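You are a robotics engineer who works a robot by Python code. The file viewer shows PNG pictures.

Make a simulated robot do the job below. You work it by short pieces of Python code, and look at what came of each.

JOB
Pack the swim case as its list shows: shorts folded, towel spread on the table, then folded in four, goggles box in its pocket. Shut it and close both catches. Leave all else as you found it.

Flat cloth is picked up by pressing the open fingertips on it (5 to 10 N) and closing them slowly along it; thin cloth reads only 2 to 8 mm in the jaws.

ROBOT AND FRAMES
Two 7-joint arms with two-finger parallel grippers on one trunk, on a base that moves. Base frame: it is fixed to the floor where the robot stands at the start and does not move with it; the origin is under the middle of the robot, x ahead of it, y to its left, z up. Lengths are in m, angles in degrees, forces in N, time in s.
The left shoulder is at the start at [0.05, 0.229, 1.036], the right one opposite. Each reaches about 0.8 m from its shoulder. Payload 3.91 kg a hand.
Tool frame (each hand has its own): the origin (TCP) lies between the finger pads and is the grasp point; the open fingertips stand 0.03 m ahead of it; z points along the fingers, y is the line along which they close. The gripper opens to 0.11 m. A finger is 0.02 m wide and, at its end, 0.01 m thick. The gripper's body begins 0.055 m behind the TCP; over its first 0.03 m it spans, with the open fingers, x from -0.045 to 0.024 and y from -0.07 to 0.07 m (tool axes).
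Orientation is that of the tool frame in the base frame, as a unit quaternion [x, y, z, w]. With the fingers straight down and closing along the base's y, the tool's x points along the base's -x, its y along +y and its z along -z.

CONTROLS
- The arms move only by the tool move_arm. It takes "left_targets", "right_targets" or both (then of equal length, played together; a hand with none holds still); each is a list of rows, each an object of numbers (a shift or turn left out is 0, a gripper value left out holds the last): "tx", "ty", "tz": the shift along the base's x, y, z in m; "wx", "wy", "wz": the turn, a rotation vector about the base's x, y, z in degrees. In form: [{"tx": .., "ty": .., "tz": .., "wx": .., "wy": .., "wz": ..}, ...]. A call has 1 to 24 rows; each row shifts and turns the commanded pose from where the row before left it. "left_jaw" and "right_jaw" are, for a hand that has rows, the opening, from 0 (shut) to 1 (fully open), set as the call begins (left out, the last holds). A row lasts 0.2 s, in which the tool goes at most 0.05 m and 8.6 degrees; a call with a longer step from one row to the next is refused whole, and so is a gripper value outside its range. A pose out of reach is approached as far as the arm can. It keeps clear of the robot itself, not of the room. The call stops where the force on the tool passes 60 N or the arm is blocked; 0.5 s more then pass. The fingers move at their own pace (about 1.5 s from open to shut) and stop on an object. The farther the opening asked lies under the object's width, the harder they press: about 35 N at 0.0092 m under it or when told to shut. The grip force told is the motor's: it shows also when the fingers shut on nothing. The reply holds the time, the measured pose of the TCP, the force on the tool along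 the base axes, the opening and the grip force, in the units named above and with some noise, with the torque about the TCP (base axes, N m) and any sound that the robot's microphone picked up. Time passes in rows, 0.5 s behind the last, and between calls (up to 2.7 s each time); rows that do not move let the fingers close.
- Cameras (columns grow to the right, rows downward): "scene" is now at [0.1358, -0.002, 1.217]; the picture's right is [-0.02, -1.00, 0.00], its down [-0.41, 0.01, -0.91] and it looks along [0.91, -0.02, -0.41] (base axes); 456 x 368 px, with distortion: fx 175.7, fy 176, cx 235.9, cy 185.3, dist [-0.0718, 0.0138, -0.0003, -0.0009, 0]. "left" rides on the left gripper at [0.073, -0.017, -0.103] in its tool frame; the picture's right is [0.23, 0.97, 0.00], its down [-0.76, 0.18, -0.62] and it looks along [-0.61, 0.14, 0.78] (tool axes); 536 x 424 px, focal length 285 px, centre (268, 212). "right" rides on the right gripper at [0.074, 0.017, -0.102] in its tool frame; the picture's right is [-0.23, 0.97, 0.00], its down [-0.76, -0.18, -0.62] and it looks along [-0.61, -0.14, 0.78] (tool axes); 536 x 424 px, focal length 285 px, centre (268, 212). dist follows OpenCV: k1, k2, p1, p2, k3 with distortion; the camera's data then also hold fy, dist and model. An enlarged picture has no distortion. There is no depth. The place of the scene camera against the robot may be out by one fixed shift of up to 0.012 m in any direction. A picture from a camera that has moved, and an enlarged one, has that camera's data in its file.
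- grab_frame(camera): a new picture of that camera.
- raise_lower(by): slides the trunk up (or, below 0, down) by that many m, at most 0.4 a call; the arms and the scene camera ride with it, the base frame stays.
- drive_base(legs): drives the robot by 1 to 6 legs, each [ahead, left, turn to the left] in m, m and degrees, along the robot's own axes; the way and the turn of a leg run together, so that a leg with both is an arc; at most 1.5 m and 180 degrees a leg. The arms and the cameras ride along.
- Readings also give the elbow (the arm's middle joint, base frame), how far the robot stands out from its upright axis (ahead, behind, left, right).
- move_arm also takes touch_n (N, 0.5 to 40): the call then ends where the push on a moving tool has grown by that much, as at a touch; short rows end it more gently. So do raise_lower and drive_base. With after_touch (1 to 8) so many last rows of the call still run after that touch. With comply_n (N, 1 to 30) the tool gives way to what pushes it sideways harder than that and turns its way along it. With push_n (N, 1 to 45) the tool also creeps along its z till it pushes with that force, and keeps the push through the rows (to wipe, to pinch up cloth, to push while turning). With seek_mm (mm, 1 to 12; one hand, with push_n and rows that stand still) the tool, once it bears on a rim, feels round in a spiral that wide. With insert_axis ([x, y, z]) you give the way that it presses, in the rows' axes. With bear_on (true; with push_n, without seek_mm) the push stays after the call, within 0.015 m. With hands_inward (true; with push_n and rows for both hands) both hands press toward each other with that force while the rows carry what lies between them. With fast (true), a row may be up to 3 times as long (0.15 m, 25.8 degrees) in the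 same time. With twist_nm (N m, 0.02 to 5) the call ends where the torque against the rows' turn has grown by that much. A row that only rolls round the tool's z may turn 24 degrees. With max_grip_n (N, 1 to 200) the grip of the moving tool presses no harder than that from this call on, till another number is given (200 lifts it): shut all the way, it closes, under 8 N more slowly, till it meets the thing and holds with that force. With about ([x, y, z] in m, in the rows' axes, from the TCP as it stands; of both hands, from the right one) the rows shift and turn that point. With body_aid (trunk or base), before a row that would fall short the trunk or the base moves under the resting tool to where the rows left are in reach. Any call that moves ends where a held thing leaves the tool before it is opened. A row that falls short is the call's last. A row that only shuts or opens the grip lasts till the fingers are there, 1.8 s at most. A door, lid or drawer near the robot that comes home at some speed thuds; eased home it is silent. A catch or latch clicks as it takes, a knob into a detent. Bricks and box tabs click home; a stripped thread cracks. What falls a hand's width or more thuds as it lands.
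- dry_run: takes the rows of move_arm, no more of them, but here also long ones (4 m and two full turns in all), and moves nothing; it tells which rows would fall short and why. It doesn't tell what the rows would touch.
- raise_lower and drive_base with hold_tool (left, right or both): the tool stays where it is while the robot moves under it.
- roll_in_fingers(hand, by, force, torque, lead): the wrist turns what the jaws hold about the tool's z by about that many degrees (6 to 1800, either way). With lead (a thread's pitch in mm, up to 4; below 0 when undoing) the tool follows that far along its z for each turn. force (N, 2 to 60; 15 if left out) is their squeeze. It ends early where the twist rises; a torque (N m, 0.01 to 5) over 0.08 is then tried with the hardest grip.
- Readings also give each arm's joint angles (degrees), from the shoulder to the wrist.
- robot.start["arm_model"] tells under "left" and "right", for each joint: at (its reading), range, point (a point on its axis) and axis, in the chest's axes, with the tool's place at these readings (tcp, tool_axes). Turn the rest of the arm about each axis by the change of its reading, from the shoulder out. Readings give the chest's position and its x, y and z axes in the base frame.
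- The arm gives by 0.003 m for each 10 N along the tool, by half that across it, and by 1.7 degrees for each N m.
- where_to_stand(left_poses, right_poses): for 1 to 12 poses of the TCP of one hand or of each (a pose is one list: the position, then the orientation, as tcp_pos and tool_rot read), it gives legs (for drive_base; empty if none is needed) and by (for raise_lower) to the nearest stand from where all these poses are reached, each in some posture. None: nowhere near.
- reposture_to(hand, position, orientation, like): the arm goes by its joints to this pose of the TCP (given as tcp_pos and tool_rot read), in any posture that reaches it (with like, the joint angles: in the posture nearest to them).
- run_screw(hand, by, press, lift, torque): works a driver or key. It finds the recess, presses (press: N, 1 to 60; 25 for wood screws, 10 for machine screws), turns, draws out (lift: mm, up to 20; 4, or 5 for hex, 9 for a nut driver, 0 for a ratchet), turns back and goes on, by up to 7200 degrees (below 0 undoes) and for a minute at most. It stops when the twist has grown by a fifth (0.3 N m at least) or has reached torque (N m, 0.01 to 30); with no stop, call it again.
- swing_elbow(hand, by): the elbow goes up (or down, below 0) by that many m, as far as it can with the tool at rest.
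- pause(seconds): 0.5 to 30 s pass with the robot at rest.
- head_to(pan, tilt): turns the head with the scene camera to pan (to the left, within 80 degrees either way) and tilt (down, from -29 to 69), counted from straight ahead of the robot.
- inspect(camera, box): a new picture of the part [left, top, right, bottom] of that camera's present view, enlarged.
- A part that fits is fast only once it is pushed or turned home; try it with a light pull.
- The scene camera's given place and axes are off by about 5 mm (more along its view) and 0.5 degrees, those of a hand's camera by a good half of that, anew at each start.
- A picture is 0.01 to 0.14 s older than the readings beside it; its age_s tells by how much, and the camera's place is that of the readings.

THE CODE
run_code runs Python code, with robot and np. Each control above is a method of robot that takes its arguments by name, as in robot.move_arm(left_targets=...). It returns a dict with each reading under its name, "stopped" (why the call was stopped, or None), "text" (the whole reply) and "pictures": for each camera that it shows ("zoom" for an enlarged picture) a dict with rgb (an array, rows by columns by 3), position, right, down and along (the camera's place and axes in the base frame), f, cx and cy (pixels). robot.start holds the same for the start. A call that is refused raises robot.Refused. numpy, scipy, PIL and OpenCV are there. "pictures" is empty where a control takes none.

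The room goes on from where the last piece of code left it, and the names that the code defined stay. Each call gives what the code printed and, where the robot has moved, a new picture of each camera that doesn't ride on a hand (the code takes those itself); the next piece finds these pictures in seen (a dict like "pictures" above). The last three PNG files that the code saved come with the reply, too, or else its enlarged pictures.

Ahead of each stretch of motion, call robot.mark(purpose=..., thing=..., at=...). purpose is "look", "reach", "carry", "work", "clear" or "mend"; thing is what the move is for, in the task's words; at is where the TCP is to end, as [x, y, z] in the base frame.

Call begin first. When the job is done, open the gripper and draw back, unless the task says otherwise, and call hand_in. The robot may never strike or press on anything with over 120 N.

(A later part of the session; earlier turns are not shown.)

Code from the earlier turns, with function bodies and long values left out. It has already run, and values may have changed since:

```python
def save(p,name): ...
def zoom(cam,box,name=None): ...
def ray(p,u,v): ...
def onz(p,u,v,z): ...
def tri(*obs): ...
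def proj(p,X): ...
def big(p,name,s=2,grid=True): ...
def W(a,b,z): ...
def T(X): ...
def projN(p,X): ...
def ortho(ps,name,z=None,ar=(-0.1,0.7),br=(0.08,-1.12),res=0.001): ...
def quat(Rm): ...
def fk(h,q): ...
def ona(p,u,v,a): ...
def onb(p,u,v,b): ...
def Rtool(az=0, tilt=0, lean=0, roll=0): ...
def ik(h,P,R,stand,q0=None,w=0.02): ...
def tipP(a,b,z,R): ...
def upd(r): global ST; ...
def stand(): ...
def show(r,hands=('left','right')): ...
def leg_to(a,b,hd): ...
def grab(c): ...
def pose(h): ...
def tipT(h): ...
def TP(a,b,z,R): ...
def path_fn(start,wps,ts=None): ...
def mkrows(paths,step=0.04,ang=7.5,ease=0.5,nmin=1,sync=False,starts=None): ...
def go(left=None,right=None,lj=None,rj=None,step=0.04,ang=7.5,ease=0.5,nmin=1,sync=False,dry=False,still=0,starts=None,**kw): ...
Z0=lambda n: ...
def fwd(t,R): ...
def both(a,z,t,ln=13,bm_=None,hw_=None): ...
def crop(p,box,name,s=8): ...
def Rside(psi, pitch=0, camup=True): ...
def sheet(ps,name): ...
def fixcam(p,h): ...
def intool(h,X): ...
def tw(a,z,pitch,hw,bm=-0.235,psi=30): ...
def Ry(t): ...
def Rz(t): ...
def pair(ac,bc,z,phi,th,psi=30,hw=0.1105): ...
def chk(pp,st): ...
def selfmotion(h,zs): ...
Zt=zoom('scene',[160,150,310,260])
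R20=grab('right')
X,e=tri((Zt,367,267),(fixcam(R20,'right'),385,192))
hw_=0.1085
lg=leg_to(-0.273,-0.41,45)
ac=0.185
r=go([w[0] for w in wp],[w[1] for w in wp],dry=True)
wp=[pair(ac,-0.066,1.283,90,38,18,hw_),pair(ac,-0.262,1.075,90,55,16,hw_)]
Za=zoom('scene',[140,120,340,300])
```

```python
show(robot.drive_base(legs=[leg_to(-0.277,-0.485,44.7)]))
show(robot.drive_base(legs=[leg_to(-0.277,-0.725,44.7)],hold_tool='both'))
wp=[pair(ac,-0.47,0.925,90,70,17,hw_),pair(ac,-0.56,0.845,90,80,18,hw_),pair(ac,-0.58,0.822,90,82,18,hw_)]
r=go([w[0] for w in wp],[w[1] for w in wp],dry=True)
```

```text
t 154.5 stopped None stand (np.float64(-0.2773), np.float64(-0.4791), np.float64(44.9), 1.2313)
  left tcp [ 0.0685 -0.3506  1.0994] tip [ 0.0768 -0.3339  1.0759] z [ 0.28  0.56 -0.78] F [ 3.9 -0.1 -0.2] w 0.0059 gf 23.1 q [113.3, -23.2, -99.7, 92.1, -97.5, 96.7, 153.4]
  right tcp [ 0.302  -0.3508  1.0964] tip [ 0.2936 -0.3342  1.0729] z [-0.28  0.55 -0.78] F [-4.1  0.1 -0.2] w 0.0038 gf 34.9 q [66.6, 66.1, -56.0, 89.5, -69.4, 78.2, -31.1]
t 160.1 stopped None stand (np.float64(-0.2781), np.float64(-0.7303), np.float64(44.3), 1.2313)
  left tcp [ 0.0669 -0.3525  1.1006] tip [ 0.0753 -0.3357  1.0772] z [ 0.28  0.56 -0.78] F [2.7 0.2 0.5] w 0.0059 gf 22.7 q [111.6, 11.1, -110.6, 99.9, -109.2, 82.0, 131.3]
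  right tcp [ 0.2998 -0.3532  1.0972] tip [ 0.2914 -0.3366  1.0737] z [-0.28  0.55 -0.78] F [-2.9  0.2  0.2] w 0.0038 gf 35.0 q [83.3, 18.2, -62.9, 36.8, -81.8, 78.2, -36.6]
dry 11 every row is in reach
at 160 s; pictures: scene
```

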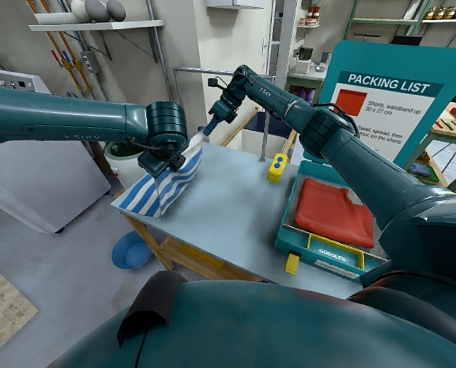

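```python
go([w[0] for w in wp],[w[1] for w in wp],step=0.022,ease=0.6)
print('elbows',T(ST['left_elbow']),T(ST['right_elbow']))
S23=grab('scene');Za=zoom('scene',[100,140,300,300]);big(Za,'a.png');big(grab('right'),'b.png');big(grab('left'),'c.png')
```

```text
t 165.6 stopped None stand (np.float64(-0.2781), np.float64(-0.7303), np.float64(44.3), 1.2305)
  left tcp [ 0.0678 -0.5821  0.8509] tip [ 0.077  -0.5781  0.8226] z [ 0.31  0.14 -0.94] F [2.1 0.4 0.7] w 0.0059 gf 22.1 q [72.6, -8.7, -111.9, 88.4, -128.5, 69.9, 154.7]
  right tcp [ 0.3024 -0.5837  0.8472] tip [ 0.2931 -0.5796  0.819 ] z [-0.31  0.14 -0.94] F [-1.9  0.5 -0.2] w 0.0038 gf 34.5 q [59.0, 42.7, -73.3, 60.1, -87.0, 77.4, -35.7]
  > left joints allow a turn about the tool's z of: [340.0, -50.0]
  > right joints allow a turn about the tool's z of: [200.0, -130.0]
elbows [-0.1525 -0.3763  1.132 ] [ 0.2038 -0.8517  1.1108]
at 166 s; pictures: scene, a.png, b.png, c.png
```

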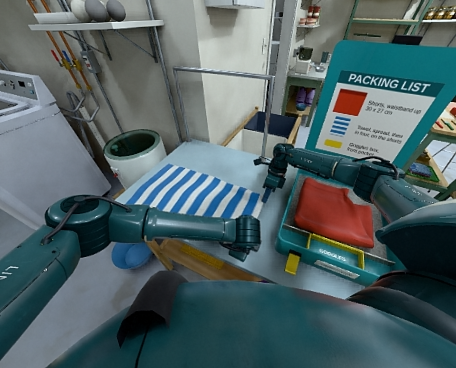

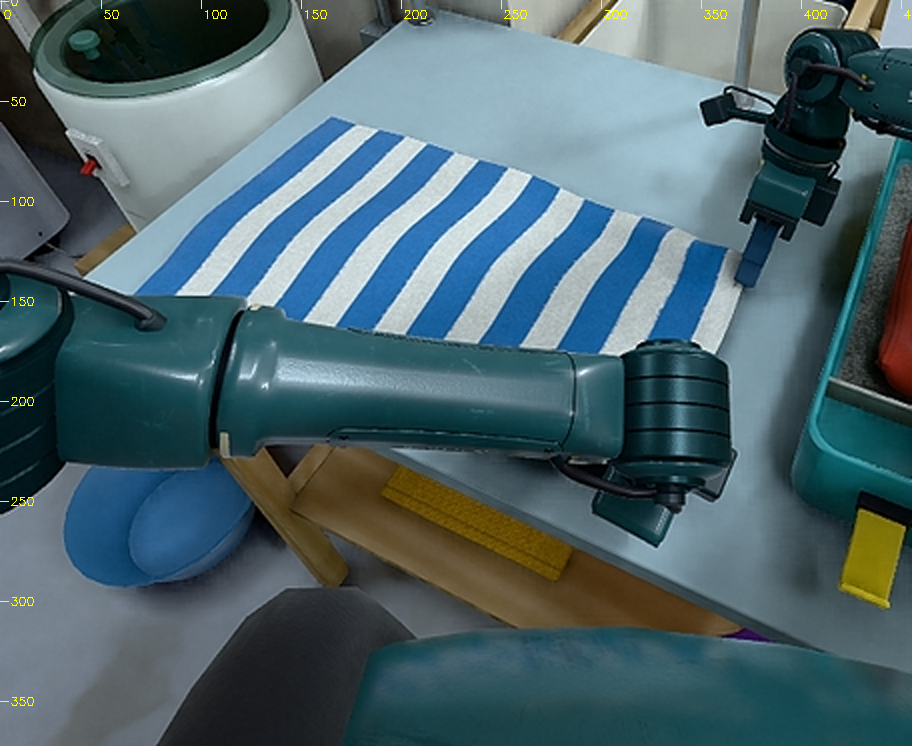

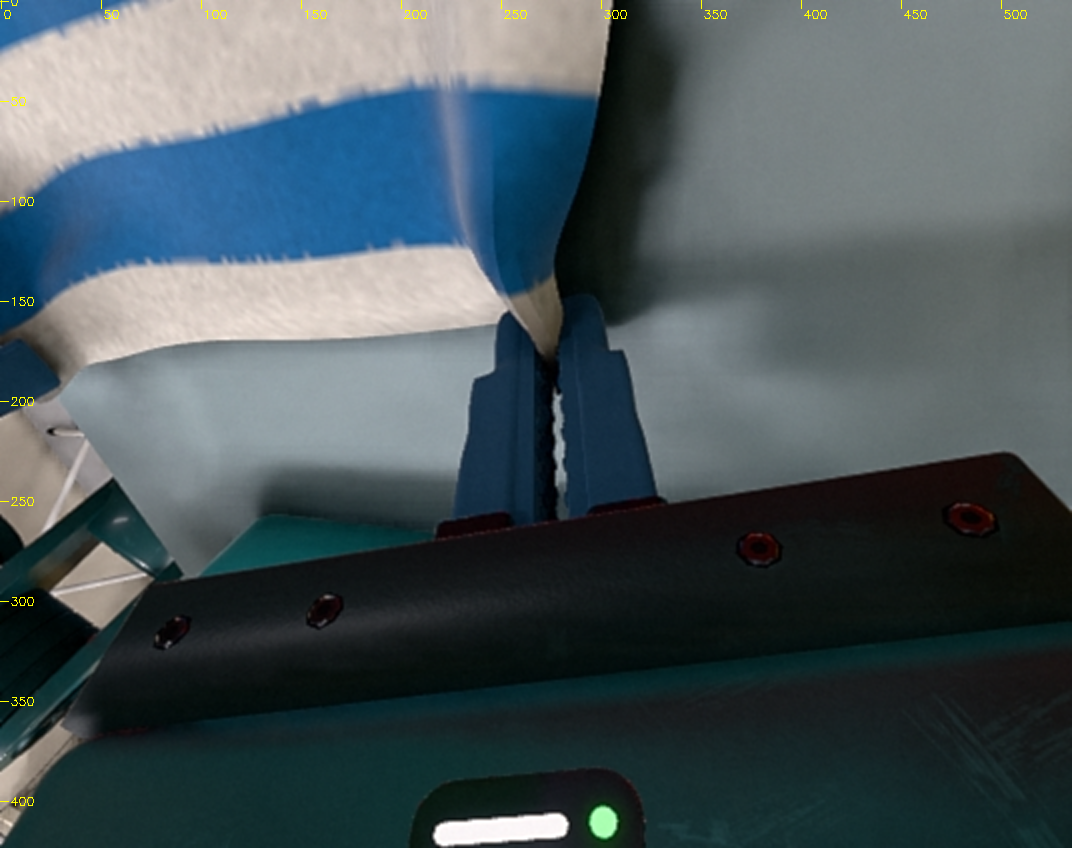

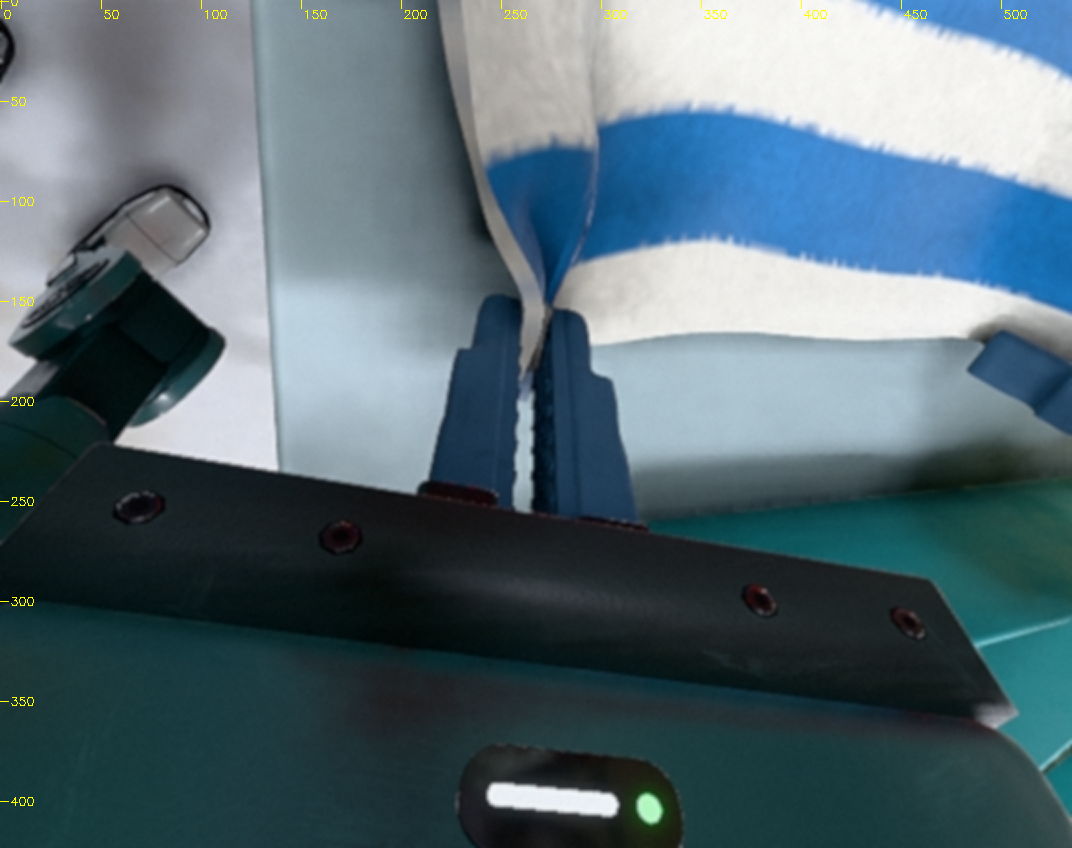

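```python
robot.mark(purpose='clear',thing='towel',at=list(W(0.0,-0.35,1.0)))
w=pair(ac,-0.58,0.824,90,82,18,hw_+0.003)
go([w[0]],[w[1]],lj=0.06,rj=0.06,still=2)
big(grab('left'),'c.png');big(grab('right'),'b.png')
w=pair(ac,-0.585,0.885,90,84,14,hw_+0.015)
pl=[w[0],TP(-0.04,-0.30,1.0,Rtool(-45,0))];pr=[w[1],TP(0.22,-0.58,1.0,Rtool(-45,0))]
r=go(pl,pr,dry=True,sync=[0,0.22,1])
if 'every row' in r['text']:
    go(pl,pr,sync=[0,0.22,1])
    robot.mark(purpose='reach',thing='towel, lengthwise fold line',at=list(W(0.19,-0.07,0.83)))
    show(robot.drive_base(legs=[leg_to(-0.276,-0.31,0)]))
    show(robot.head_to(pan=0,tilt=47),[])
    S24=grab('scene');Za=zoom('scene',[115,130,355,270]);ortho([S24,Za],'a.png',z=0.804,br=(0.08,-0.75),ar=(-0.05,0.5),res=0.0007)
```

```text
t 166.5 stopped None stand (np.float64(-0.2781), np.float64(-0.7303), np.float64(44.3), 1.2305)
  left tcp [ 0.0634 -0.5855  0.8521] tip [ 0.0727 -0.5816  0.8238] z [ 0.31  0.13 -0.94] F [-0.2  0.   0.6] w 0.0598 gf 0.1 q [72.5, -8.3, -111.9, 89.8, -129.0, 70.1, 155.6]
  right tcp [ 0.3061 -0.5834  0.8511] tip [ 0.2968 -0.5796  0.8228] z [-0.31  0.13 -0.94] F [ 0.1 -0.1 -0.1] w 0.0598 gf 0.0 q [59.7, 42.4, -73.4, 59.3, -87.2, 78.2, -35.1]
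  > left joints allow a turn about the tool's z of: [340.0, -50.0]
  > right joints allow a turn about the tool's z of: [200.0, -130.0]
dry 15 every row is in reach
t 170.0 stopped None stand (np.float64(-0.2781), np.float64(-0.7303), np.float64(44.3), 1.2311)
  left tcp [-0.0397 -0.3     1.0299] tip [-0.0397 -0.3     0.9999] z [ 0.  0. -1.] F [-0.1 -0.3  0. ] w 0.0598 gf 0.0 q [85.9, 35.9, -86.6, 97.9, -93.2, 91.4, 152.5]
  right tcp [ 0.2203 -0.5808  1.0297] tip [ 0.2204 -0.5807  0.9997] z [ 0.  0. -1.] F [0.1 0.1 0.1] w 0.0598 gf 0.1 q [76.6, 51.5, -74.6, 103.2, -97.1, 96.5, -40.4]
  > left joints allow a turn about the tool's z of: [320.0, -20.0]
  > right joints allow a turn about the tool's z of: [210.0, -130.0]
t 173.9 stopped None stand (np.float64(-0.2806), np.float64(-0.306), np.float64(0.7), 1.2311)
  left tcp [ 0.19   -0.1608  1.0297] tip [ 0.1901 -0.1608  0.9997] z [ 0. -0. -1.] F [0.2 0.2 0. ] w 0.0598 gf 0.1 q [85.9, 35.9, -86.7, 97.9, -93.3, 91.4, 152.6]
  right tcp [ 0.1824 -0.5438  1.0297] tip [ 0.1824 -0.5438  0.9997] z [ 0.  0. -1.] F [ 0.1 -0.   0. ] w 0.0598 gf 0.1 q [76.5, 51.5, -74.6, 103.1, -97.0, 96.5, -40.4]
t 175.1 stopped None stand (np.float64(-0.2808), np.float64(-0.3062), np.float64(0.7), 1.2312)
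at 175 s; pictures: scene, c.png, b.png, a.png
```

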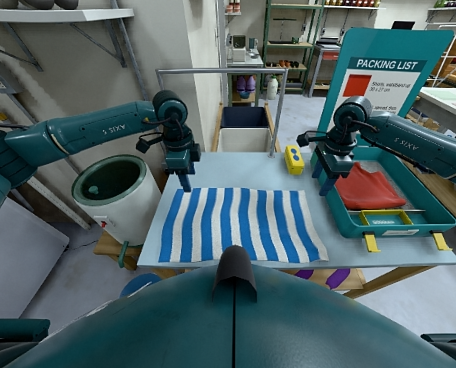

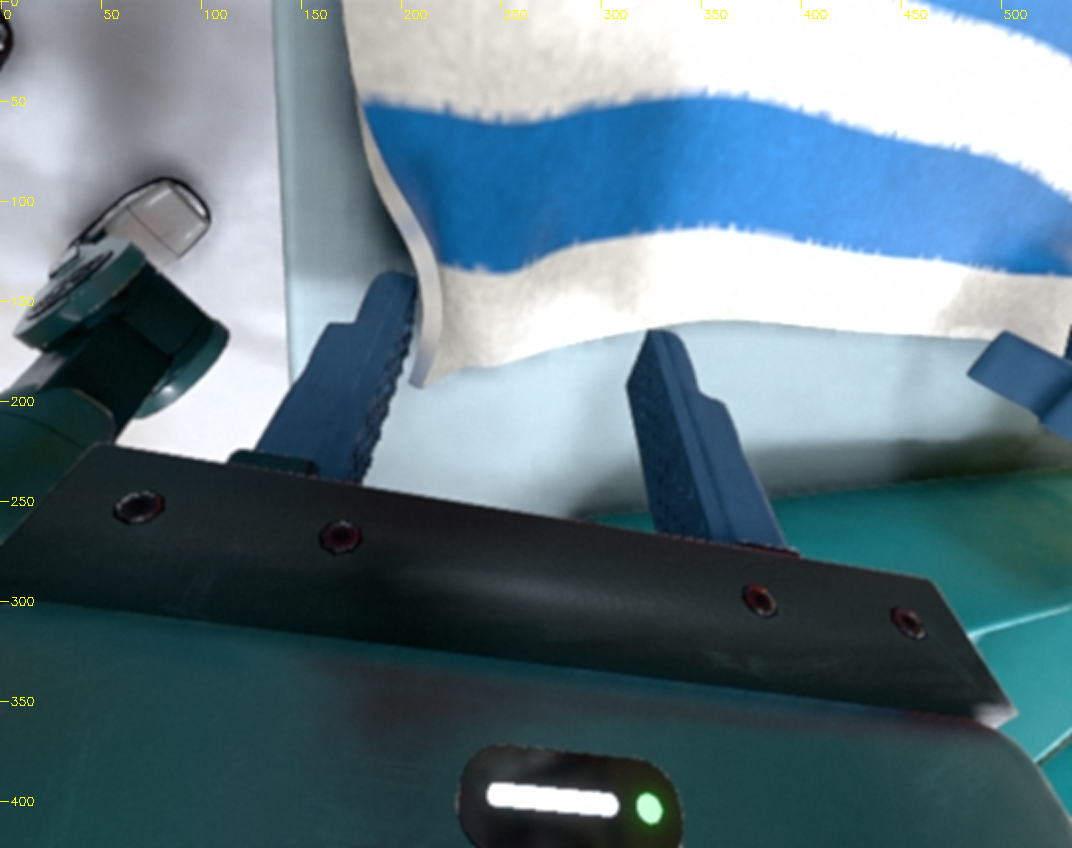

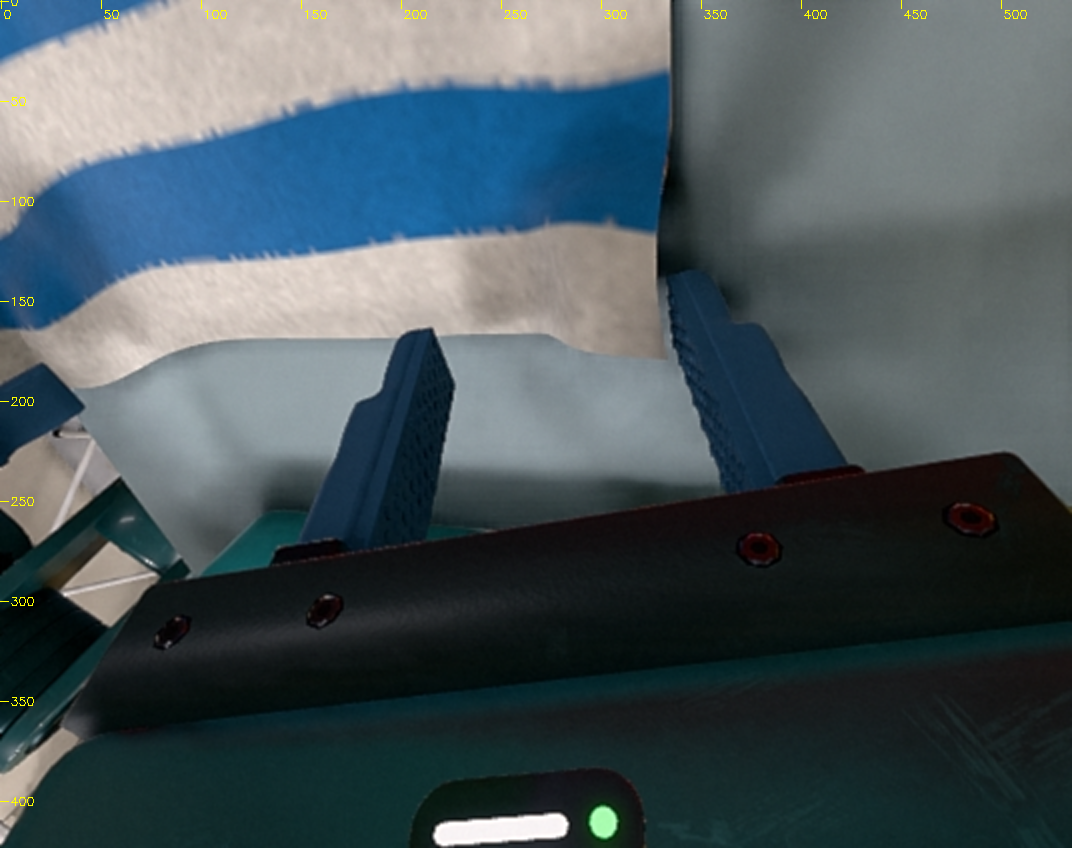

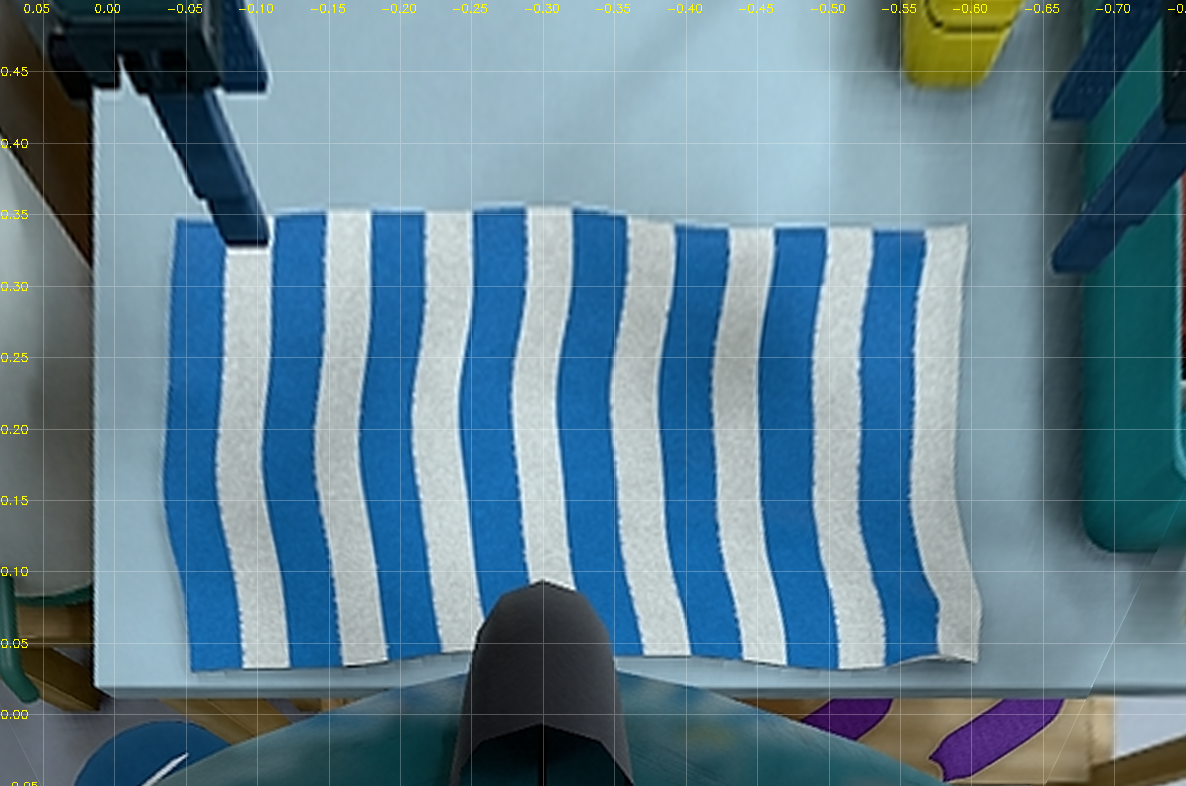

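```python
L24=fixcam(grab('left'),'left');R24=fixcam(grab('right'),'right')
ortho([L24],'a.png',z=0.802,br=(0.0,-0.45),ar=(-0.02,0.42),res=0.0006);ortho([R24],'b.png',z=0.807,br=(-0.4,-0.75),ar=(-0.02,0.42),res=0.0006)
```

```text
at 175 s; pictures: a.png, b.png
```

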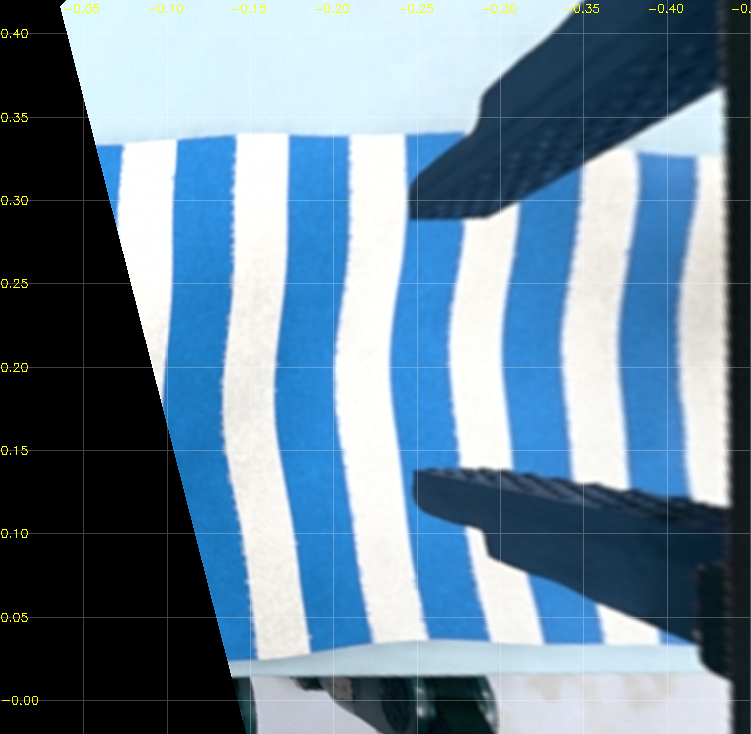

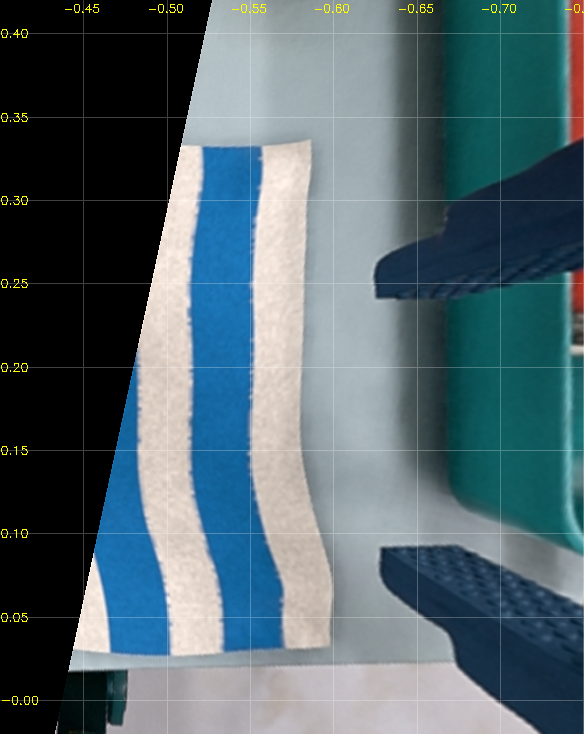

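```python
RA=Rtool(-90,0)
robot.mark(purpose='reach',thing='towel, lengthwise fold line',at=list(tipP(0.178,-0.066,0.802,RA)))
pl=[TP(0.179,-0.075,0.88,RA),TP(0.178,-0.066,0.818,RA)];pr=[TP(0.181,-0.547,0.885,RA),TP(0.181,-0.548,0.823,RA)]
r=go(pl,pr,dry=True,sync=[0,0.68,1])
if 'every row' in r['text']:
    go(pl,pr,sync=[0,0.68,1])
    go([TP(0.178,-0.066,0.792,RA)],[TP(0.181,-0.548,0.797,RA)],step=0.004,ease=0,touch_n=3)
    robot.mark(purpose='work',thing='towel, first fold',at=list(tipP(0.17,-0.066,0.82,RA)))
    show(robot.move_arm(left_targets=Z0(4),right_targets=Z0(4),push_n=7))
    show(robot.move_arm(left_targets=Z0(7),right_targets=Z0(7),left_jaw=0,right_jaw=0,push_n=7))
    Za=zoom('scene',[115,130,355,270]);big(Za,'a.png');big(grab('left'),'b.png');big(grab('right'),'c.png')
```

```text
dry 7 every row is in reach
t 177.0 stopped None stand (np.float64(-0.2808), np.float64(-0.3062), np.float64(0.7), 1.2314)
  left tcp [ 0.1781 -0.0657  0.8473] tip [ 0.1781 -0.0656  0.8173] z [ 0.  0. -1.] F [-0.  -0.2 -0.2] w 0.0598 gf 0.1 q [68.4, 45.4, -95.2, 91.5, -106.7, 70.2, 139.3]
  right tcp [ 0.1813 -0.5478  0.8531] tip [ 0.1812 -0.5478  0.8231] z [-0.  0. -1.] F [-0.1  0.1  0. ] w 0.0598 gf 0.1 q [59.8, 47.3, -82.2, 92.2, -110.9, 76.4, -43.3]
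  > left joints allow a turn about the tool's z of: [310.0, -30.0]
  > right joints allow a turn about the tool's z of: [220.0, -130.0]
t 178.8 stopped stopped in row 7 (right hand): the force on the tool changed by as much as was asked; the commanded pose now lies on the row's line, as far along as the tool got stand (np.float64(-0.2808), np.float64(-0.3062), np.float64(0.7), 1.2313)
  left tcp [ 0.1782 -0.0661  0.832 ] tip [ 0.1782 -0.066   0.802 ] z [ 0.  0. -1.] F [-0.3 -0.1  1.5] w 0.0598 gf 0.1 q [66.8, 44.4, -95.5, 89.6, -107.6, 68.8, 138.8]
  right tcp [ 0.1814 -0.5478  0.8374] tip [ 0.1816 -0.5481  0.8074] z [ 0.01 -0.01 -1.  ] F [-0.  -0.2  1.7] w 0.0598 gf 0.1 q [58.5, 46.4, -82.9, 90.8, -112.7, 74.7, -43.1]
  > left joints allow a turn about the tool's z of: [310.0, -30.0]
  > right joints allow a turn about the tool's z of: [250.0, -130.0]
  > stopped in row 7 (right hand): the force on the tool changed by as much as was asked; the commanded pose now lies on the row's line, as far along as the tool got
t 180.0 stopped None stand (np.float64(-0.2808), np.float64(-0.3062), np.float64(0.7), 1.2314)
  left tcp [ 0.1781 -0.066   0.8311] tip [ 0.1781 -0.0659  0.8011] z [ 0.  0. -1.] F [-1.1  0.3  8.8] w 0.0598 gf 0.0 q [66.6, 44.2, -95.4, 89.2, -107.6, 68.6, 138.6]
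  right tcp [ 0.1813 -0.548   0.8364] tip [ 0.1814 -0.5482  0.8064] z [ 0.01 -0.01 -1.  ] F [-0.7 -0.4  8.1] w 0.0598 gf 0.0 q [58.3, 46.3, -82.9, 90.4, -112.8, 74.5, -43.3]
  > left joints allow a turn about the tool's z of: [310.0, -30.0]
  > right joints allow a turn about the tool's z of: [250.0, -130.0]
t 183.4 stopped None stand (np.float64(-0.2808), np.float64(-0.3062), np.float64(0.7), 1.2313)
  left tcp [ 0.1783 -0.0663  0.831 ] tip [ 0.1782 -0.0664  0.801 ] z [-0. -0. -1.] F [-0.3  0.5  8.1] w 0.0042 gf 35.0 q [66.5, 44.2, -95.1, 88.8, -107.1, 68.7, 137.9]
  right tcp [ 0.1801 -0.5476  0.8364] tip [ 0.1805 -0.5477  0.8064] z [ 0.01 -0.   -1.  ] F [-0.8 -0.   6.2] w 0.0042 gf 34.8 q [58.2, 46.5, -82.8, 90.9, -112.9, 74.2, -43.0]
  > left joints allow a turn about the tool's z of: [310.0, -30.0]
  > right joints allow a turn about the tool's z of: [250.0, -130.0]
at 183 s; pictures: scene, a.png, b.png, c.png
```

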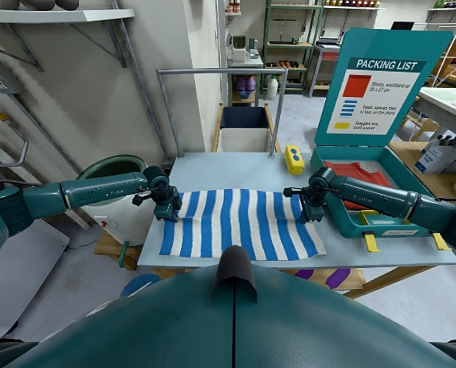

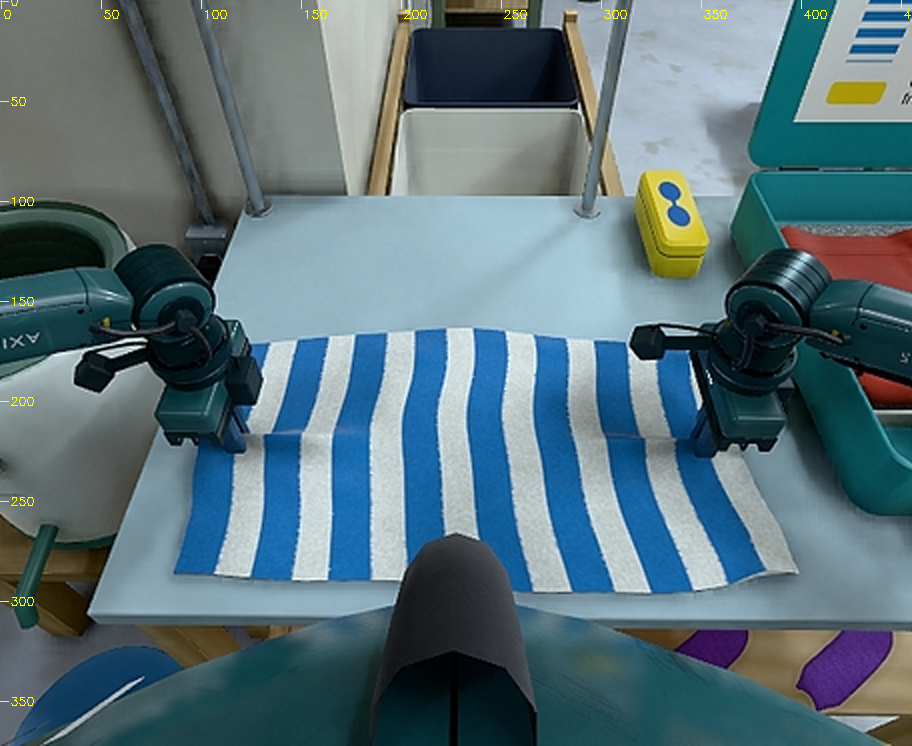

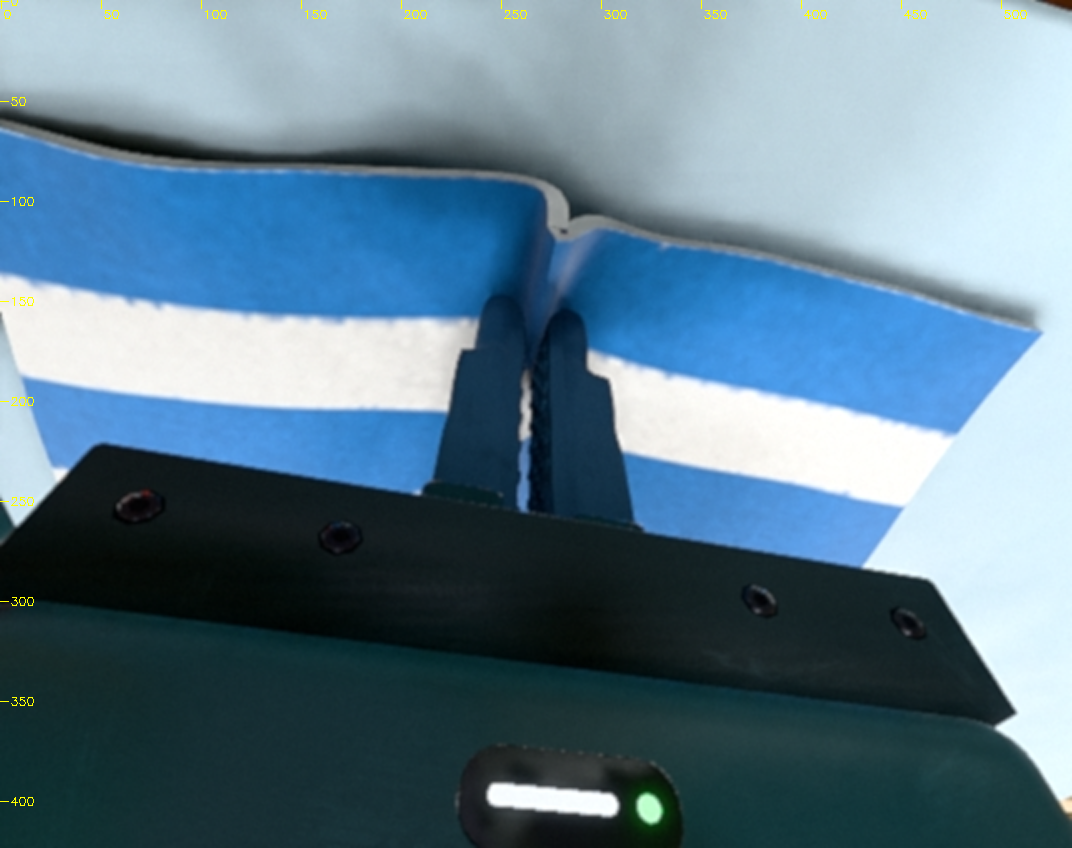

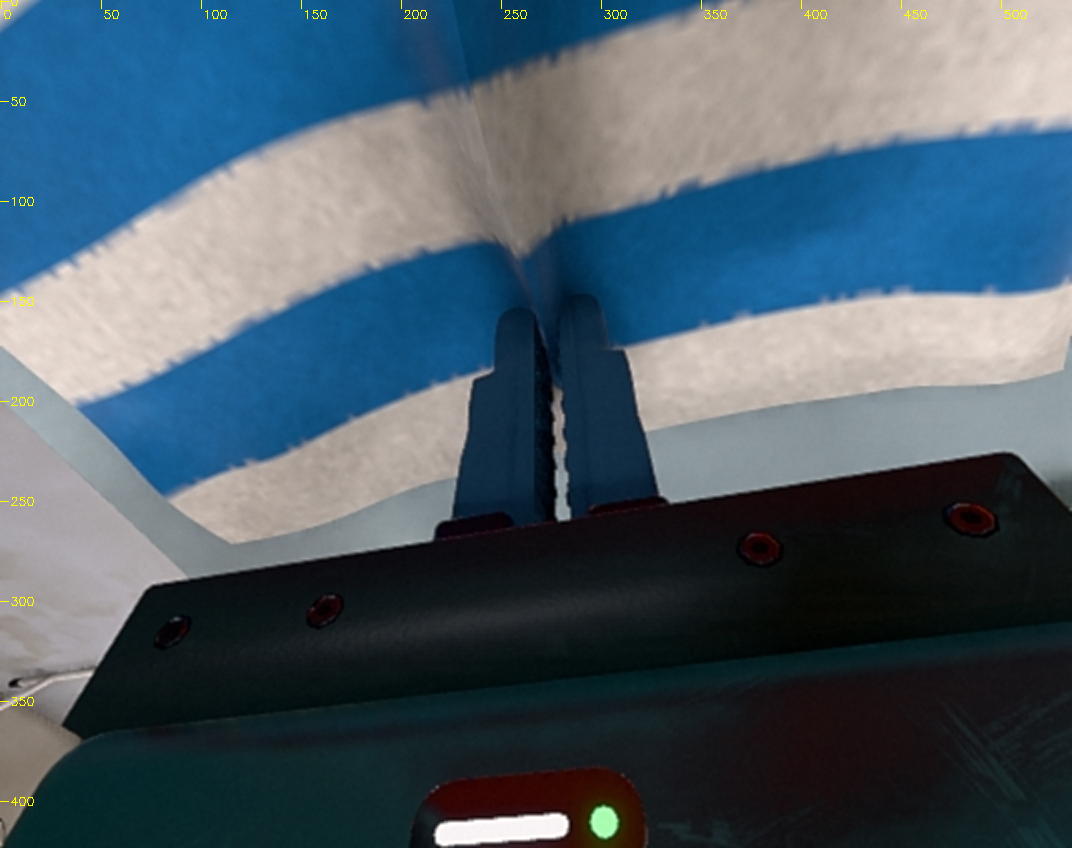

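```python
def two(a,z,t,sp=0.002): return TP(a,-0.066+sp,z,fwd(t,RA)),TP(a+0.001,-0.548-sp,z+0.005,fwd(t,RA))
wp=[two(0.180,0.88,2,0.001),two(0.21,0.975,8),two(0.315,0.985,22)]
r=go([w[0] for w in wp],[w[1] for w in wp],dry=True)
if 'every row' in r['text']:
    go([w[0] for w in wp],[w[1] for w in wp],lj=0,rj=0,step=0.025,still=2)
    Za=zoom('scene',[125,110,345,250]);big(Za,'a.png');L25=grab('left');big(L25,'b.png');big(grab('right'),'c.png')
```

```text
dry 11 every row is in reach
t 187.3 stopped None stand (np.float64(-0.2808), np.float64(-0.3062), np.float64(0.7), 1.2299)
  left tcp [ 0.3042 -0.0639  1.009 ] tip [ 0.3154 -0.0638  0.9812] z [ 0.37  0.   -0.93] F [-0.2 -1.1  0.1] w 0.0042 gf 35.1 q [82.0, 43.7, -86.3, 87.5, -111.4, 72.4, 136.2]
  right tcp [ 0.3062 -0.5499  1.0142] tip [ 0.3171 -0.5498  0.9863] z [ 0.36  0.   -0.93] F [ 0.   1.  -0.4] w 0.0042 gf 35.0 q [74.2, 44.5, -73.8, 87.8, -115.7, 78.6, -47.7]
  > left joints allow a turn about the tool's z of: [310.0, -40.0]
  > right joints allow a turn about the tool's z of: [250.0, -130.0]
at 188 s; pictures: scene, a.png, b.png, c.png
```

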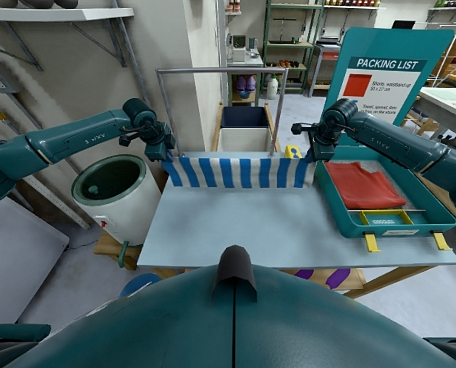

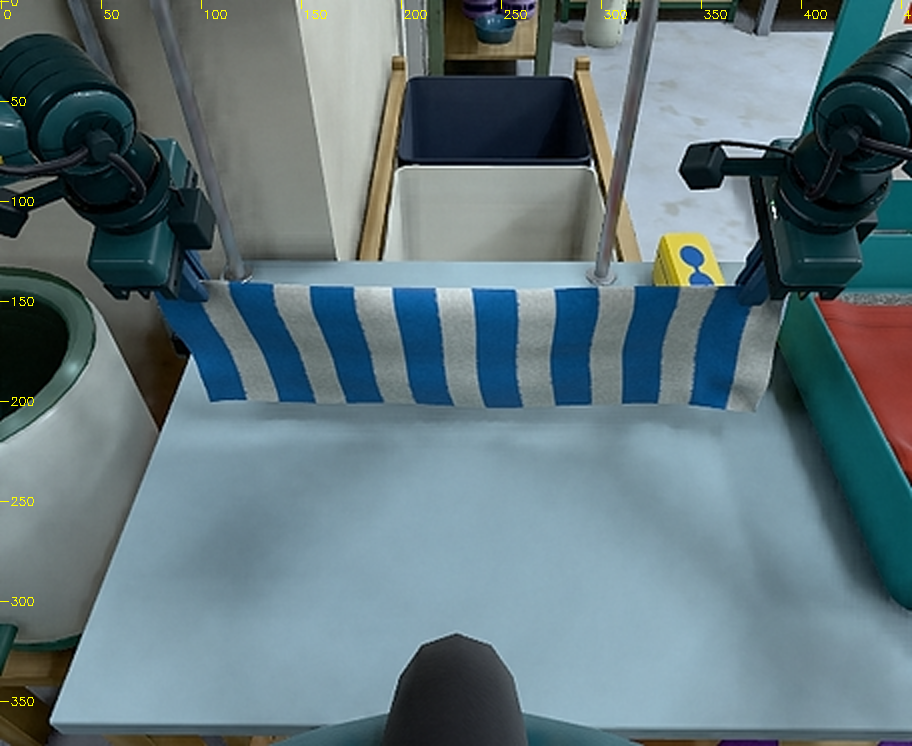

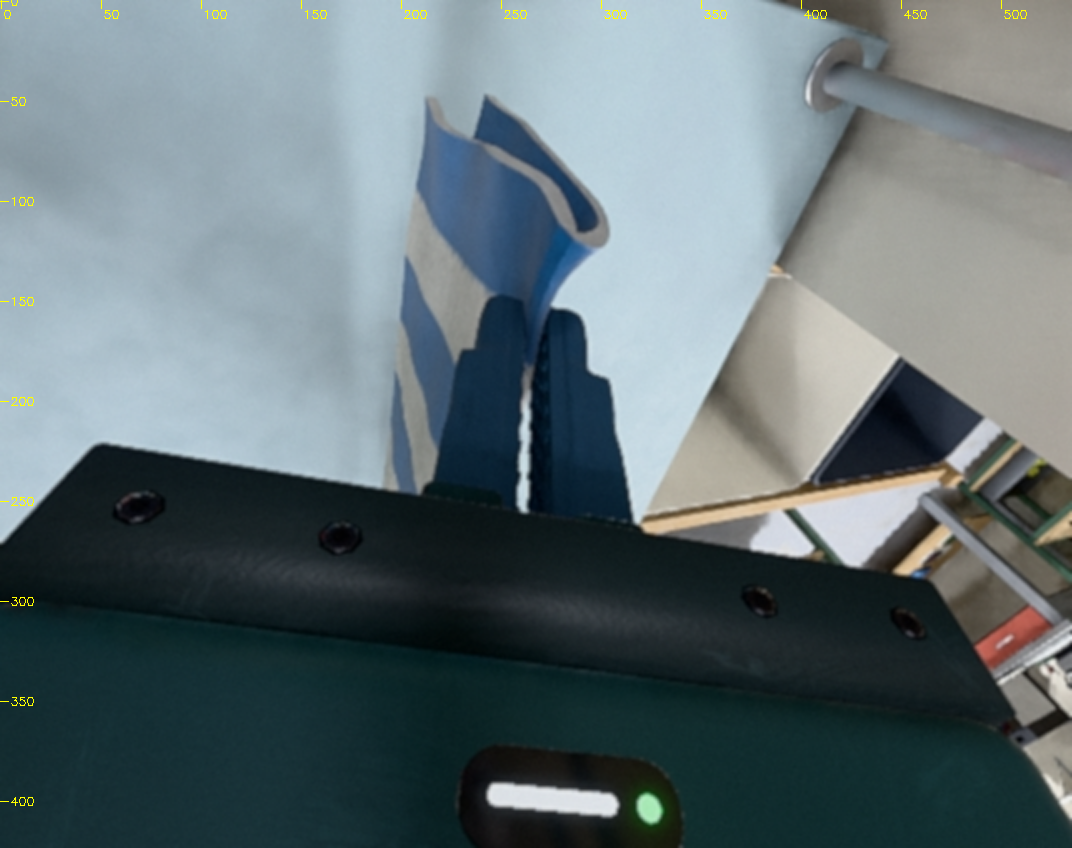

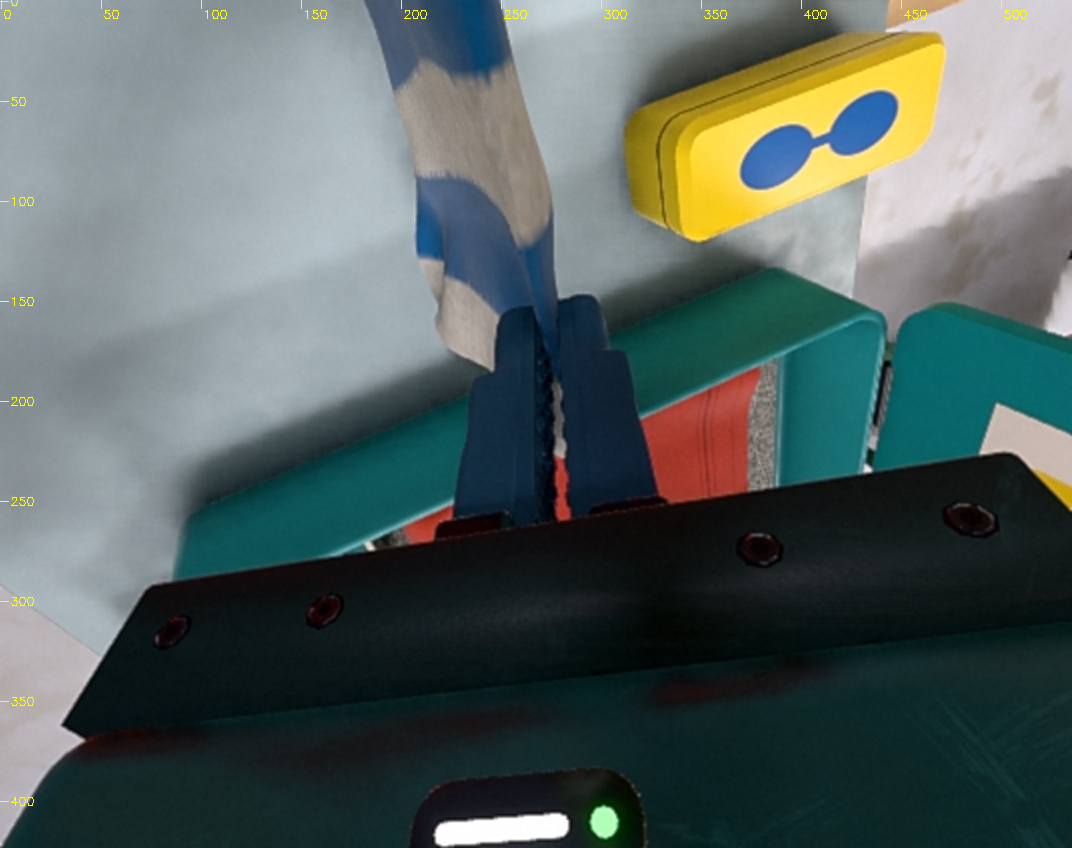

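```python
wp=[two(0.308,0.953,22),two(0.262,0.92,24),two(0.195,0.865,27),two(0.147,0.818,30)]
r=go([w[0] for w in wp],[w[1] for w in wp],dry=True)
if 'every row' in r['text']:
    go([w[0] for w in wp],[w[1] for w in wp],step=0.02,ease=0.5)
    big(grab('left'),'b.png')
    robot.mark(purpose='clear',thing='towel',at=list(W(0.1,-0.06,0.95)))
    w=two(0.146,0.820,30);go([w[0]],[w[1]],lj=0.035,rj=0.035,still=1)
    w=two(0.115,0.87,28)
    go([w[0],TP(0.10,-0.04,0.97,fwd(5,RA))],[w[1],TP(0.14,-0.44,0.96,fwd(5,RA))],sync=[0,0.35,1])
    S26=grab('scene');Za=zoom('scene',[115,130,355,270]);ortho([S26,Za],'a.png',z=0.808,br=(0.08,-0.75),ar=(-0.05,0.5),res=0.0007);big(Za,'c.png')
```

```text
dry 8 every row is in reach
t 193.9 stopped None stand (np.float64(-0.2808), np.float64(-0.3062), np.float64(0.7), 1.2315)
  left tcp [ 0.1314 -0.0644  0.8446] tip [ 0.1466 -0.0644  0.8187] z [ 0.5   0.   -0.86] F [ 0.3 -0.1  0.7] w 0.0042 gf 34.6 q [50.6, 58.9, -90.3, 117.9, -156.9, 60.7, 167.7]
  right tcp [ 0.1318 -0.5503  0.8484] tip [ 0.1469 -0.5502  0.8225] z [ 0.5   0.   -0.86] F [0.3 0.4 0.2] w 0.0042 gf 35.0 q [46.4, 61.4, -85.3, 119.1, -156.4, 60.6, -13.8]
  > left joints allow a turn about the tool's z of: [360.0, -40.0]
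  > right joints allow a turn about the tool's z of: [230.0, -190.0]
t 194.7 stopped None stand (np.float64(-0.2808), np.float64(-0.3062), np.float64(0.7), 1.2312)
  left tcp [ 0.1313 -0.0633  0.8456] tip [ 0.1463 -0.0633  0.8196] z [ 0.5  -0.   -0.87] F [ 0.1 -0.   1. ] w 0.0353 gf 0.0 q [48.9, 59.2, -88.0, 118.0, -156.3, 61.0, 166.6]
  right tcp [ 0.1332 -0.5502  0.8518] tip [ 0.1482 -0.5504  0.8258] z [ 0.5  -0.   -0.87] F [0.  0.1 0.2] w 0.0353 gf 0.1 q [46.9, 61.3, -85.2, 119.4, -155.9, 61.6, -14.2]
  > left joints allow a turn about the tool's z of: [360.0, -40.0]
  > right joints allow a turn about the tool's z of: [230.0, -190.0]
t 196.9 stopped None stand (np.float64(-0.2808), np.float64(-0.3062), np.float64(0.7), 1.2314)
  left tcp [ 0.0967 -0.0402  0.9998] tip [ 0.0995 -0.0402  0.9699] z [ 0.09  0.   -1.  ] F [ 0.3 -0.2  0.1] w 0.0353 gf 0.0 q [66.7, 65.7, -72.1, 125.0, -104.1, 89.7, 147.0]
  right tcp [ 0.1369 -0.4402  0.9899] tip [ 0.1395 -0.4401  0.96  ] z [ 0.09  0.   -1.  ] F [ 0.3 -0.2  0. ] w 0.0353 gf 0.0 q [69.1, 40.4, -75.4, 114.3, -108.9, 95.2, -19.3]
  > left joints allow a turn about the tool's z of: [320.0, -20.0]
  > right joints allow a turn about the tool's z of: [200.0, -150.0]
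at 197 s; pictures: scene, b.png, a.png, c.png
```

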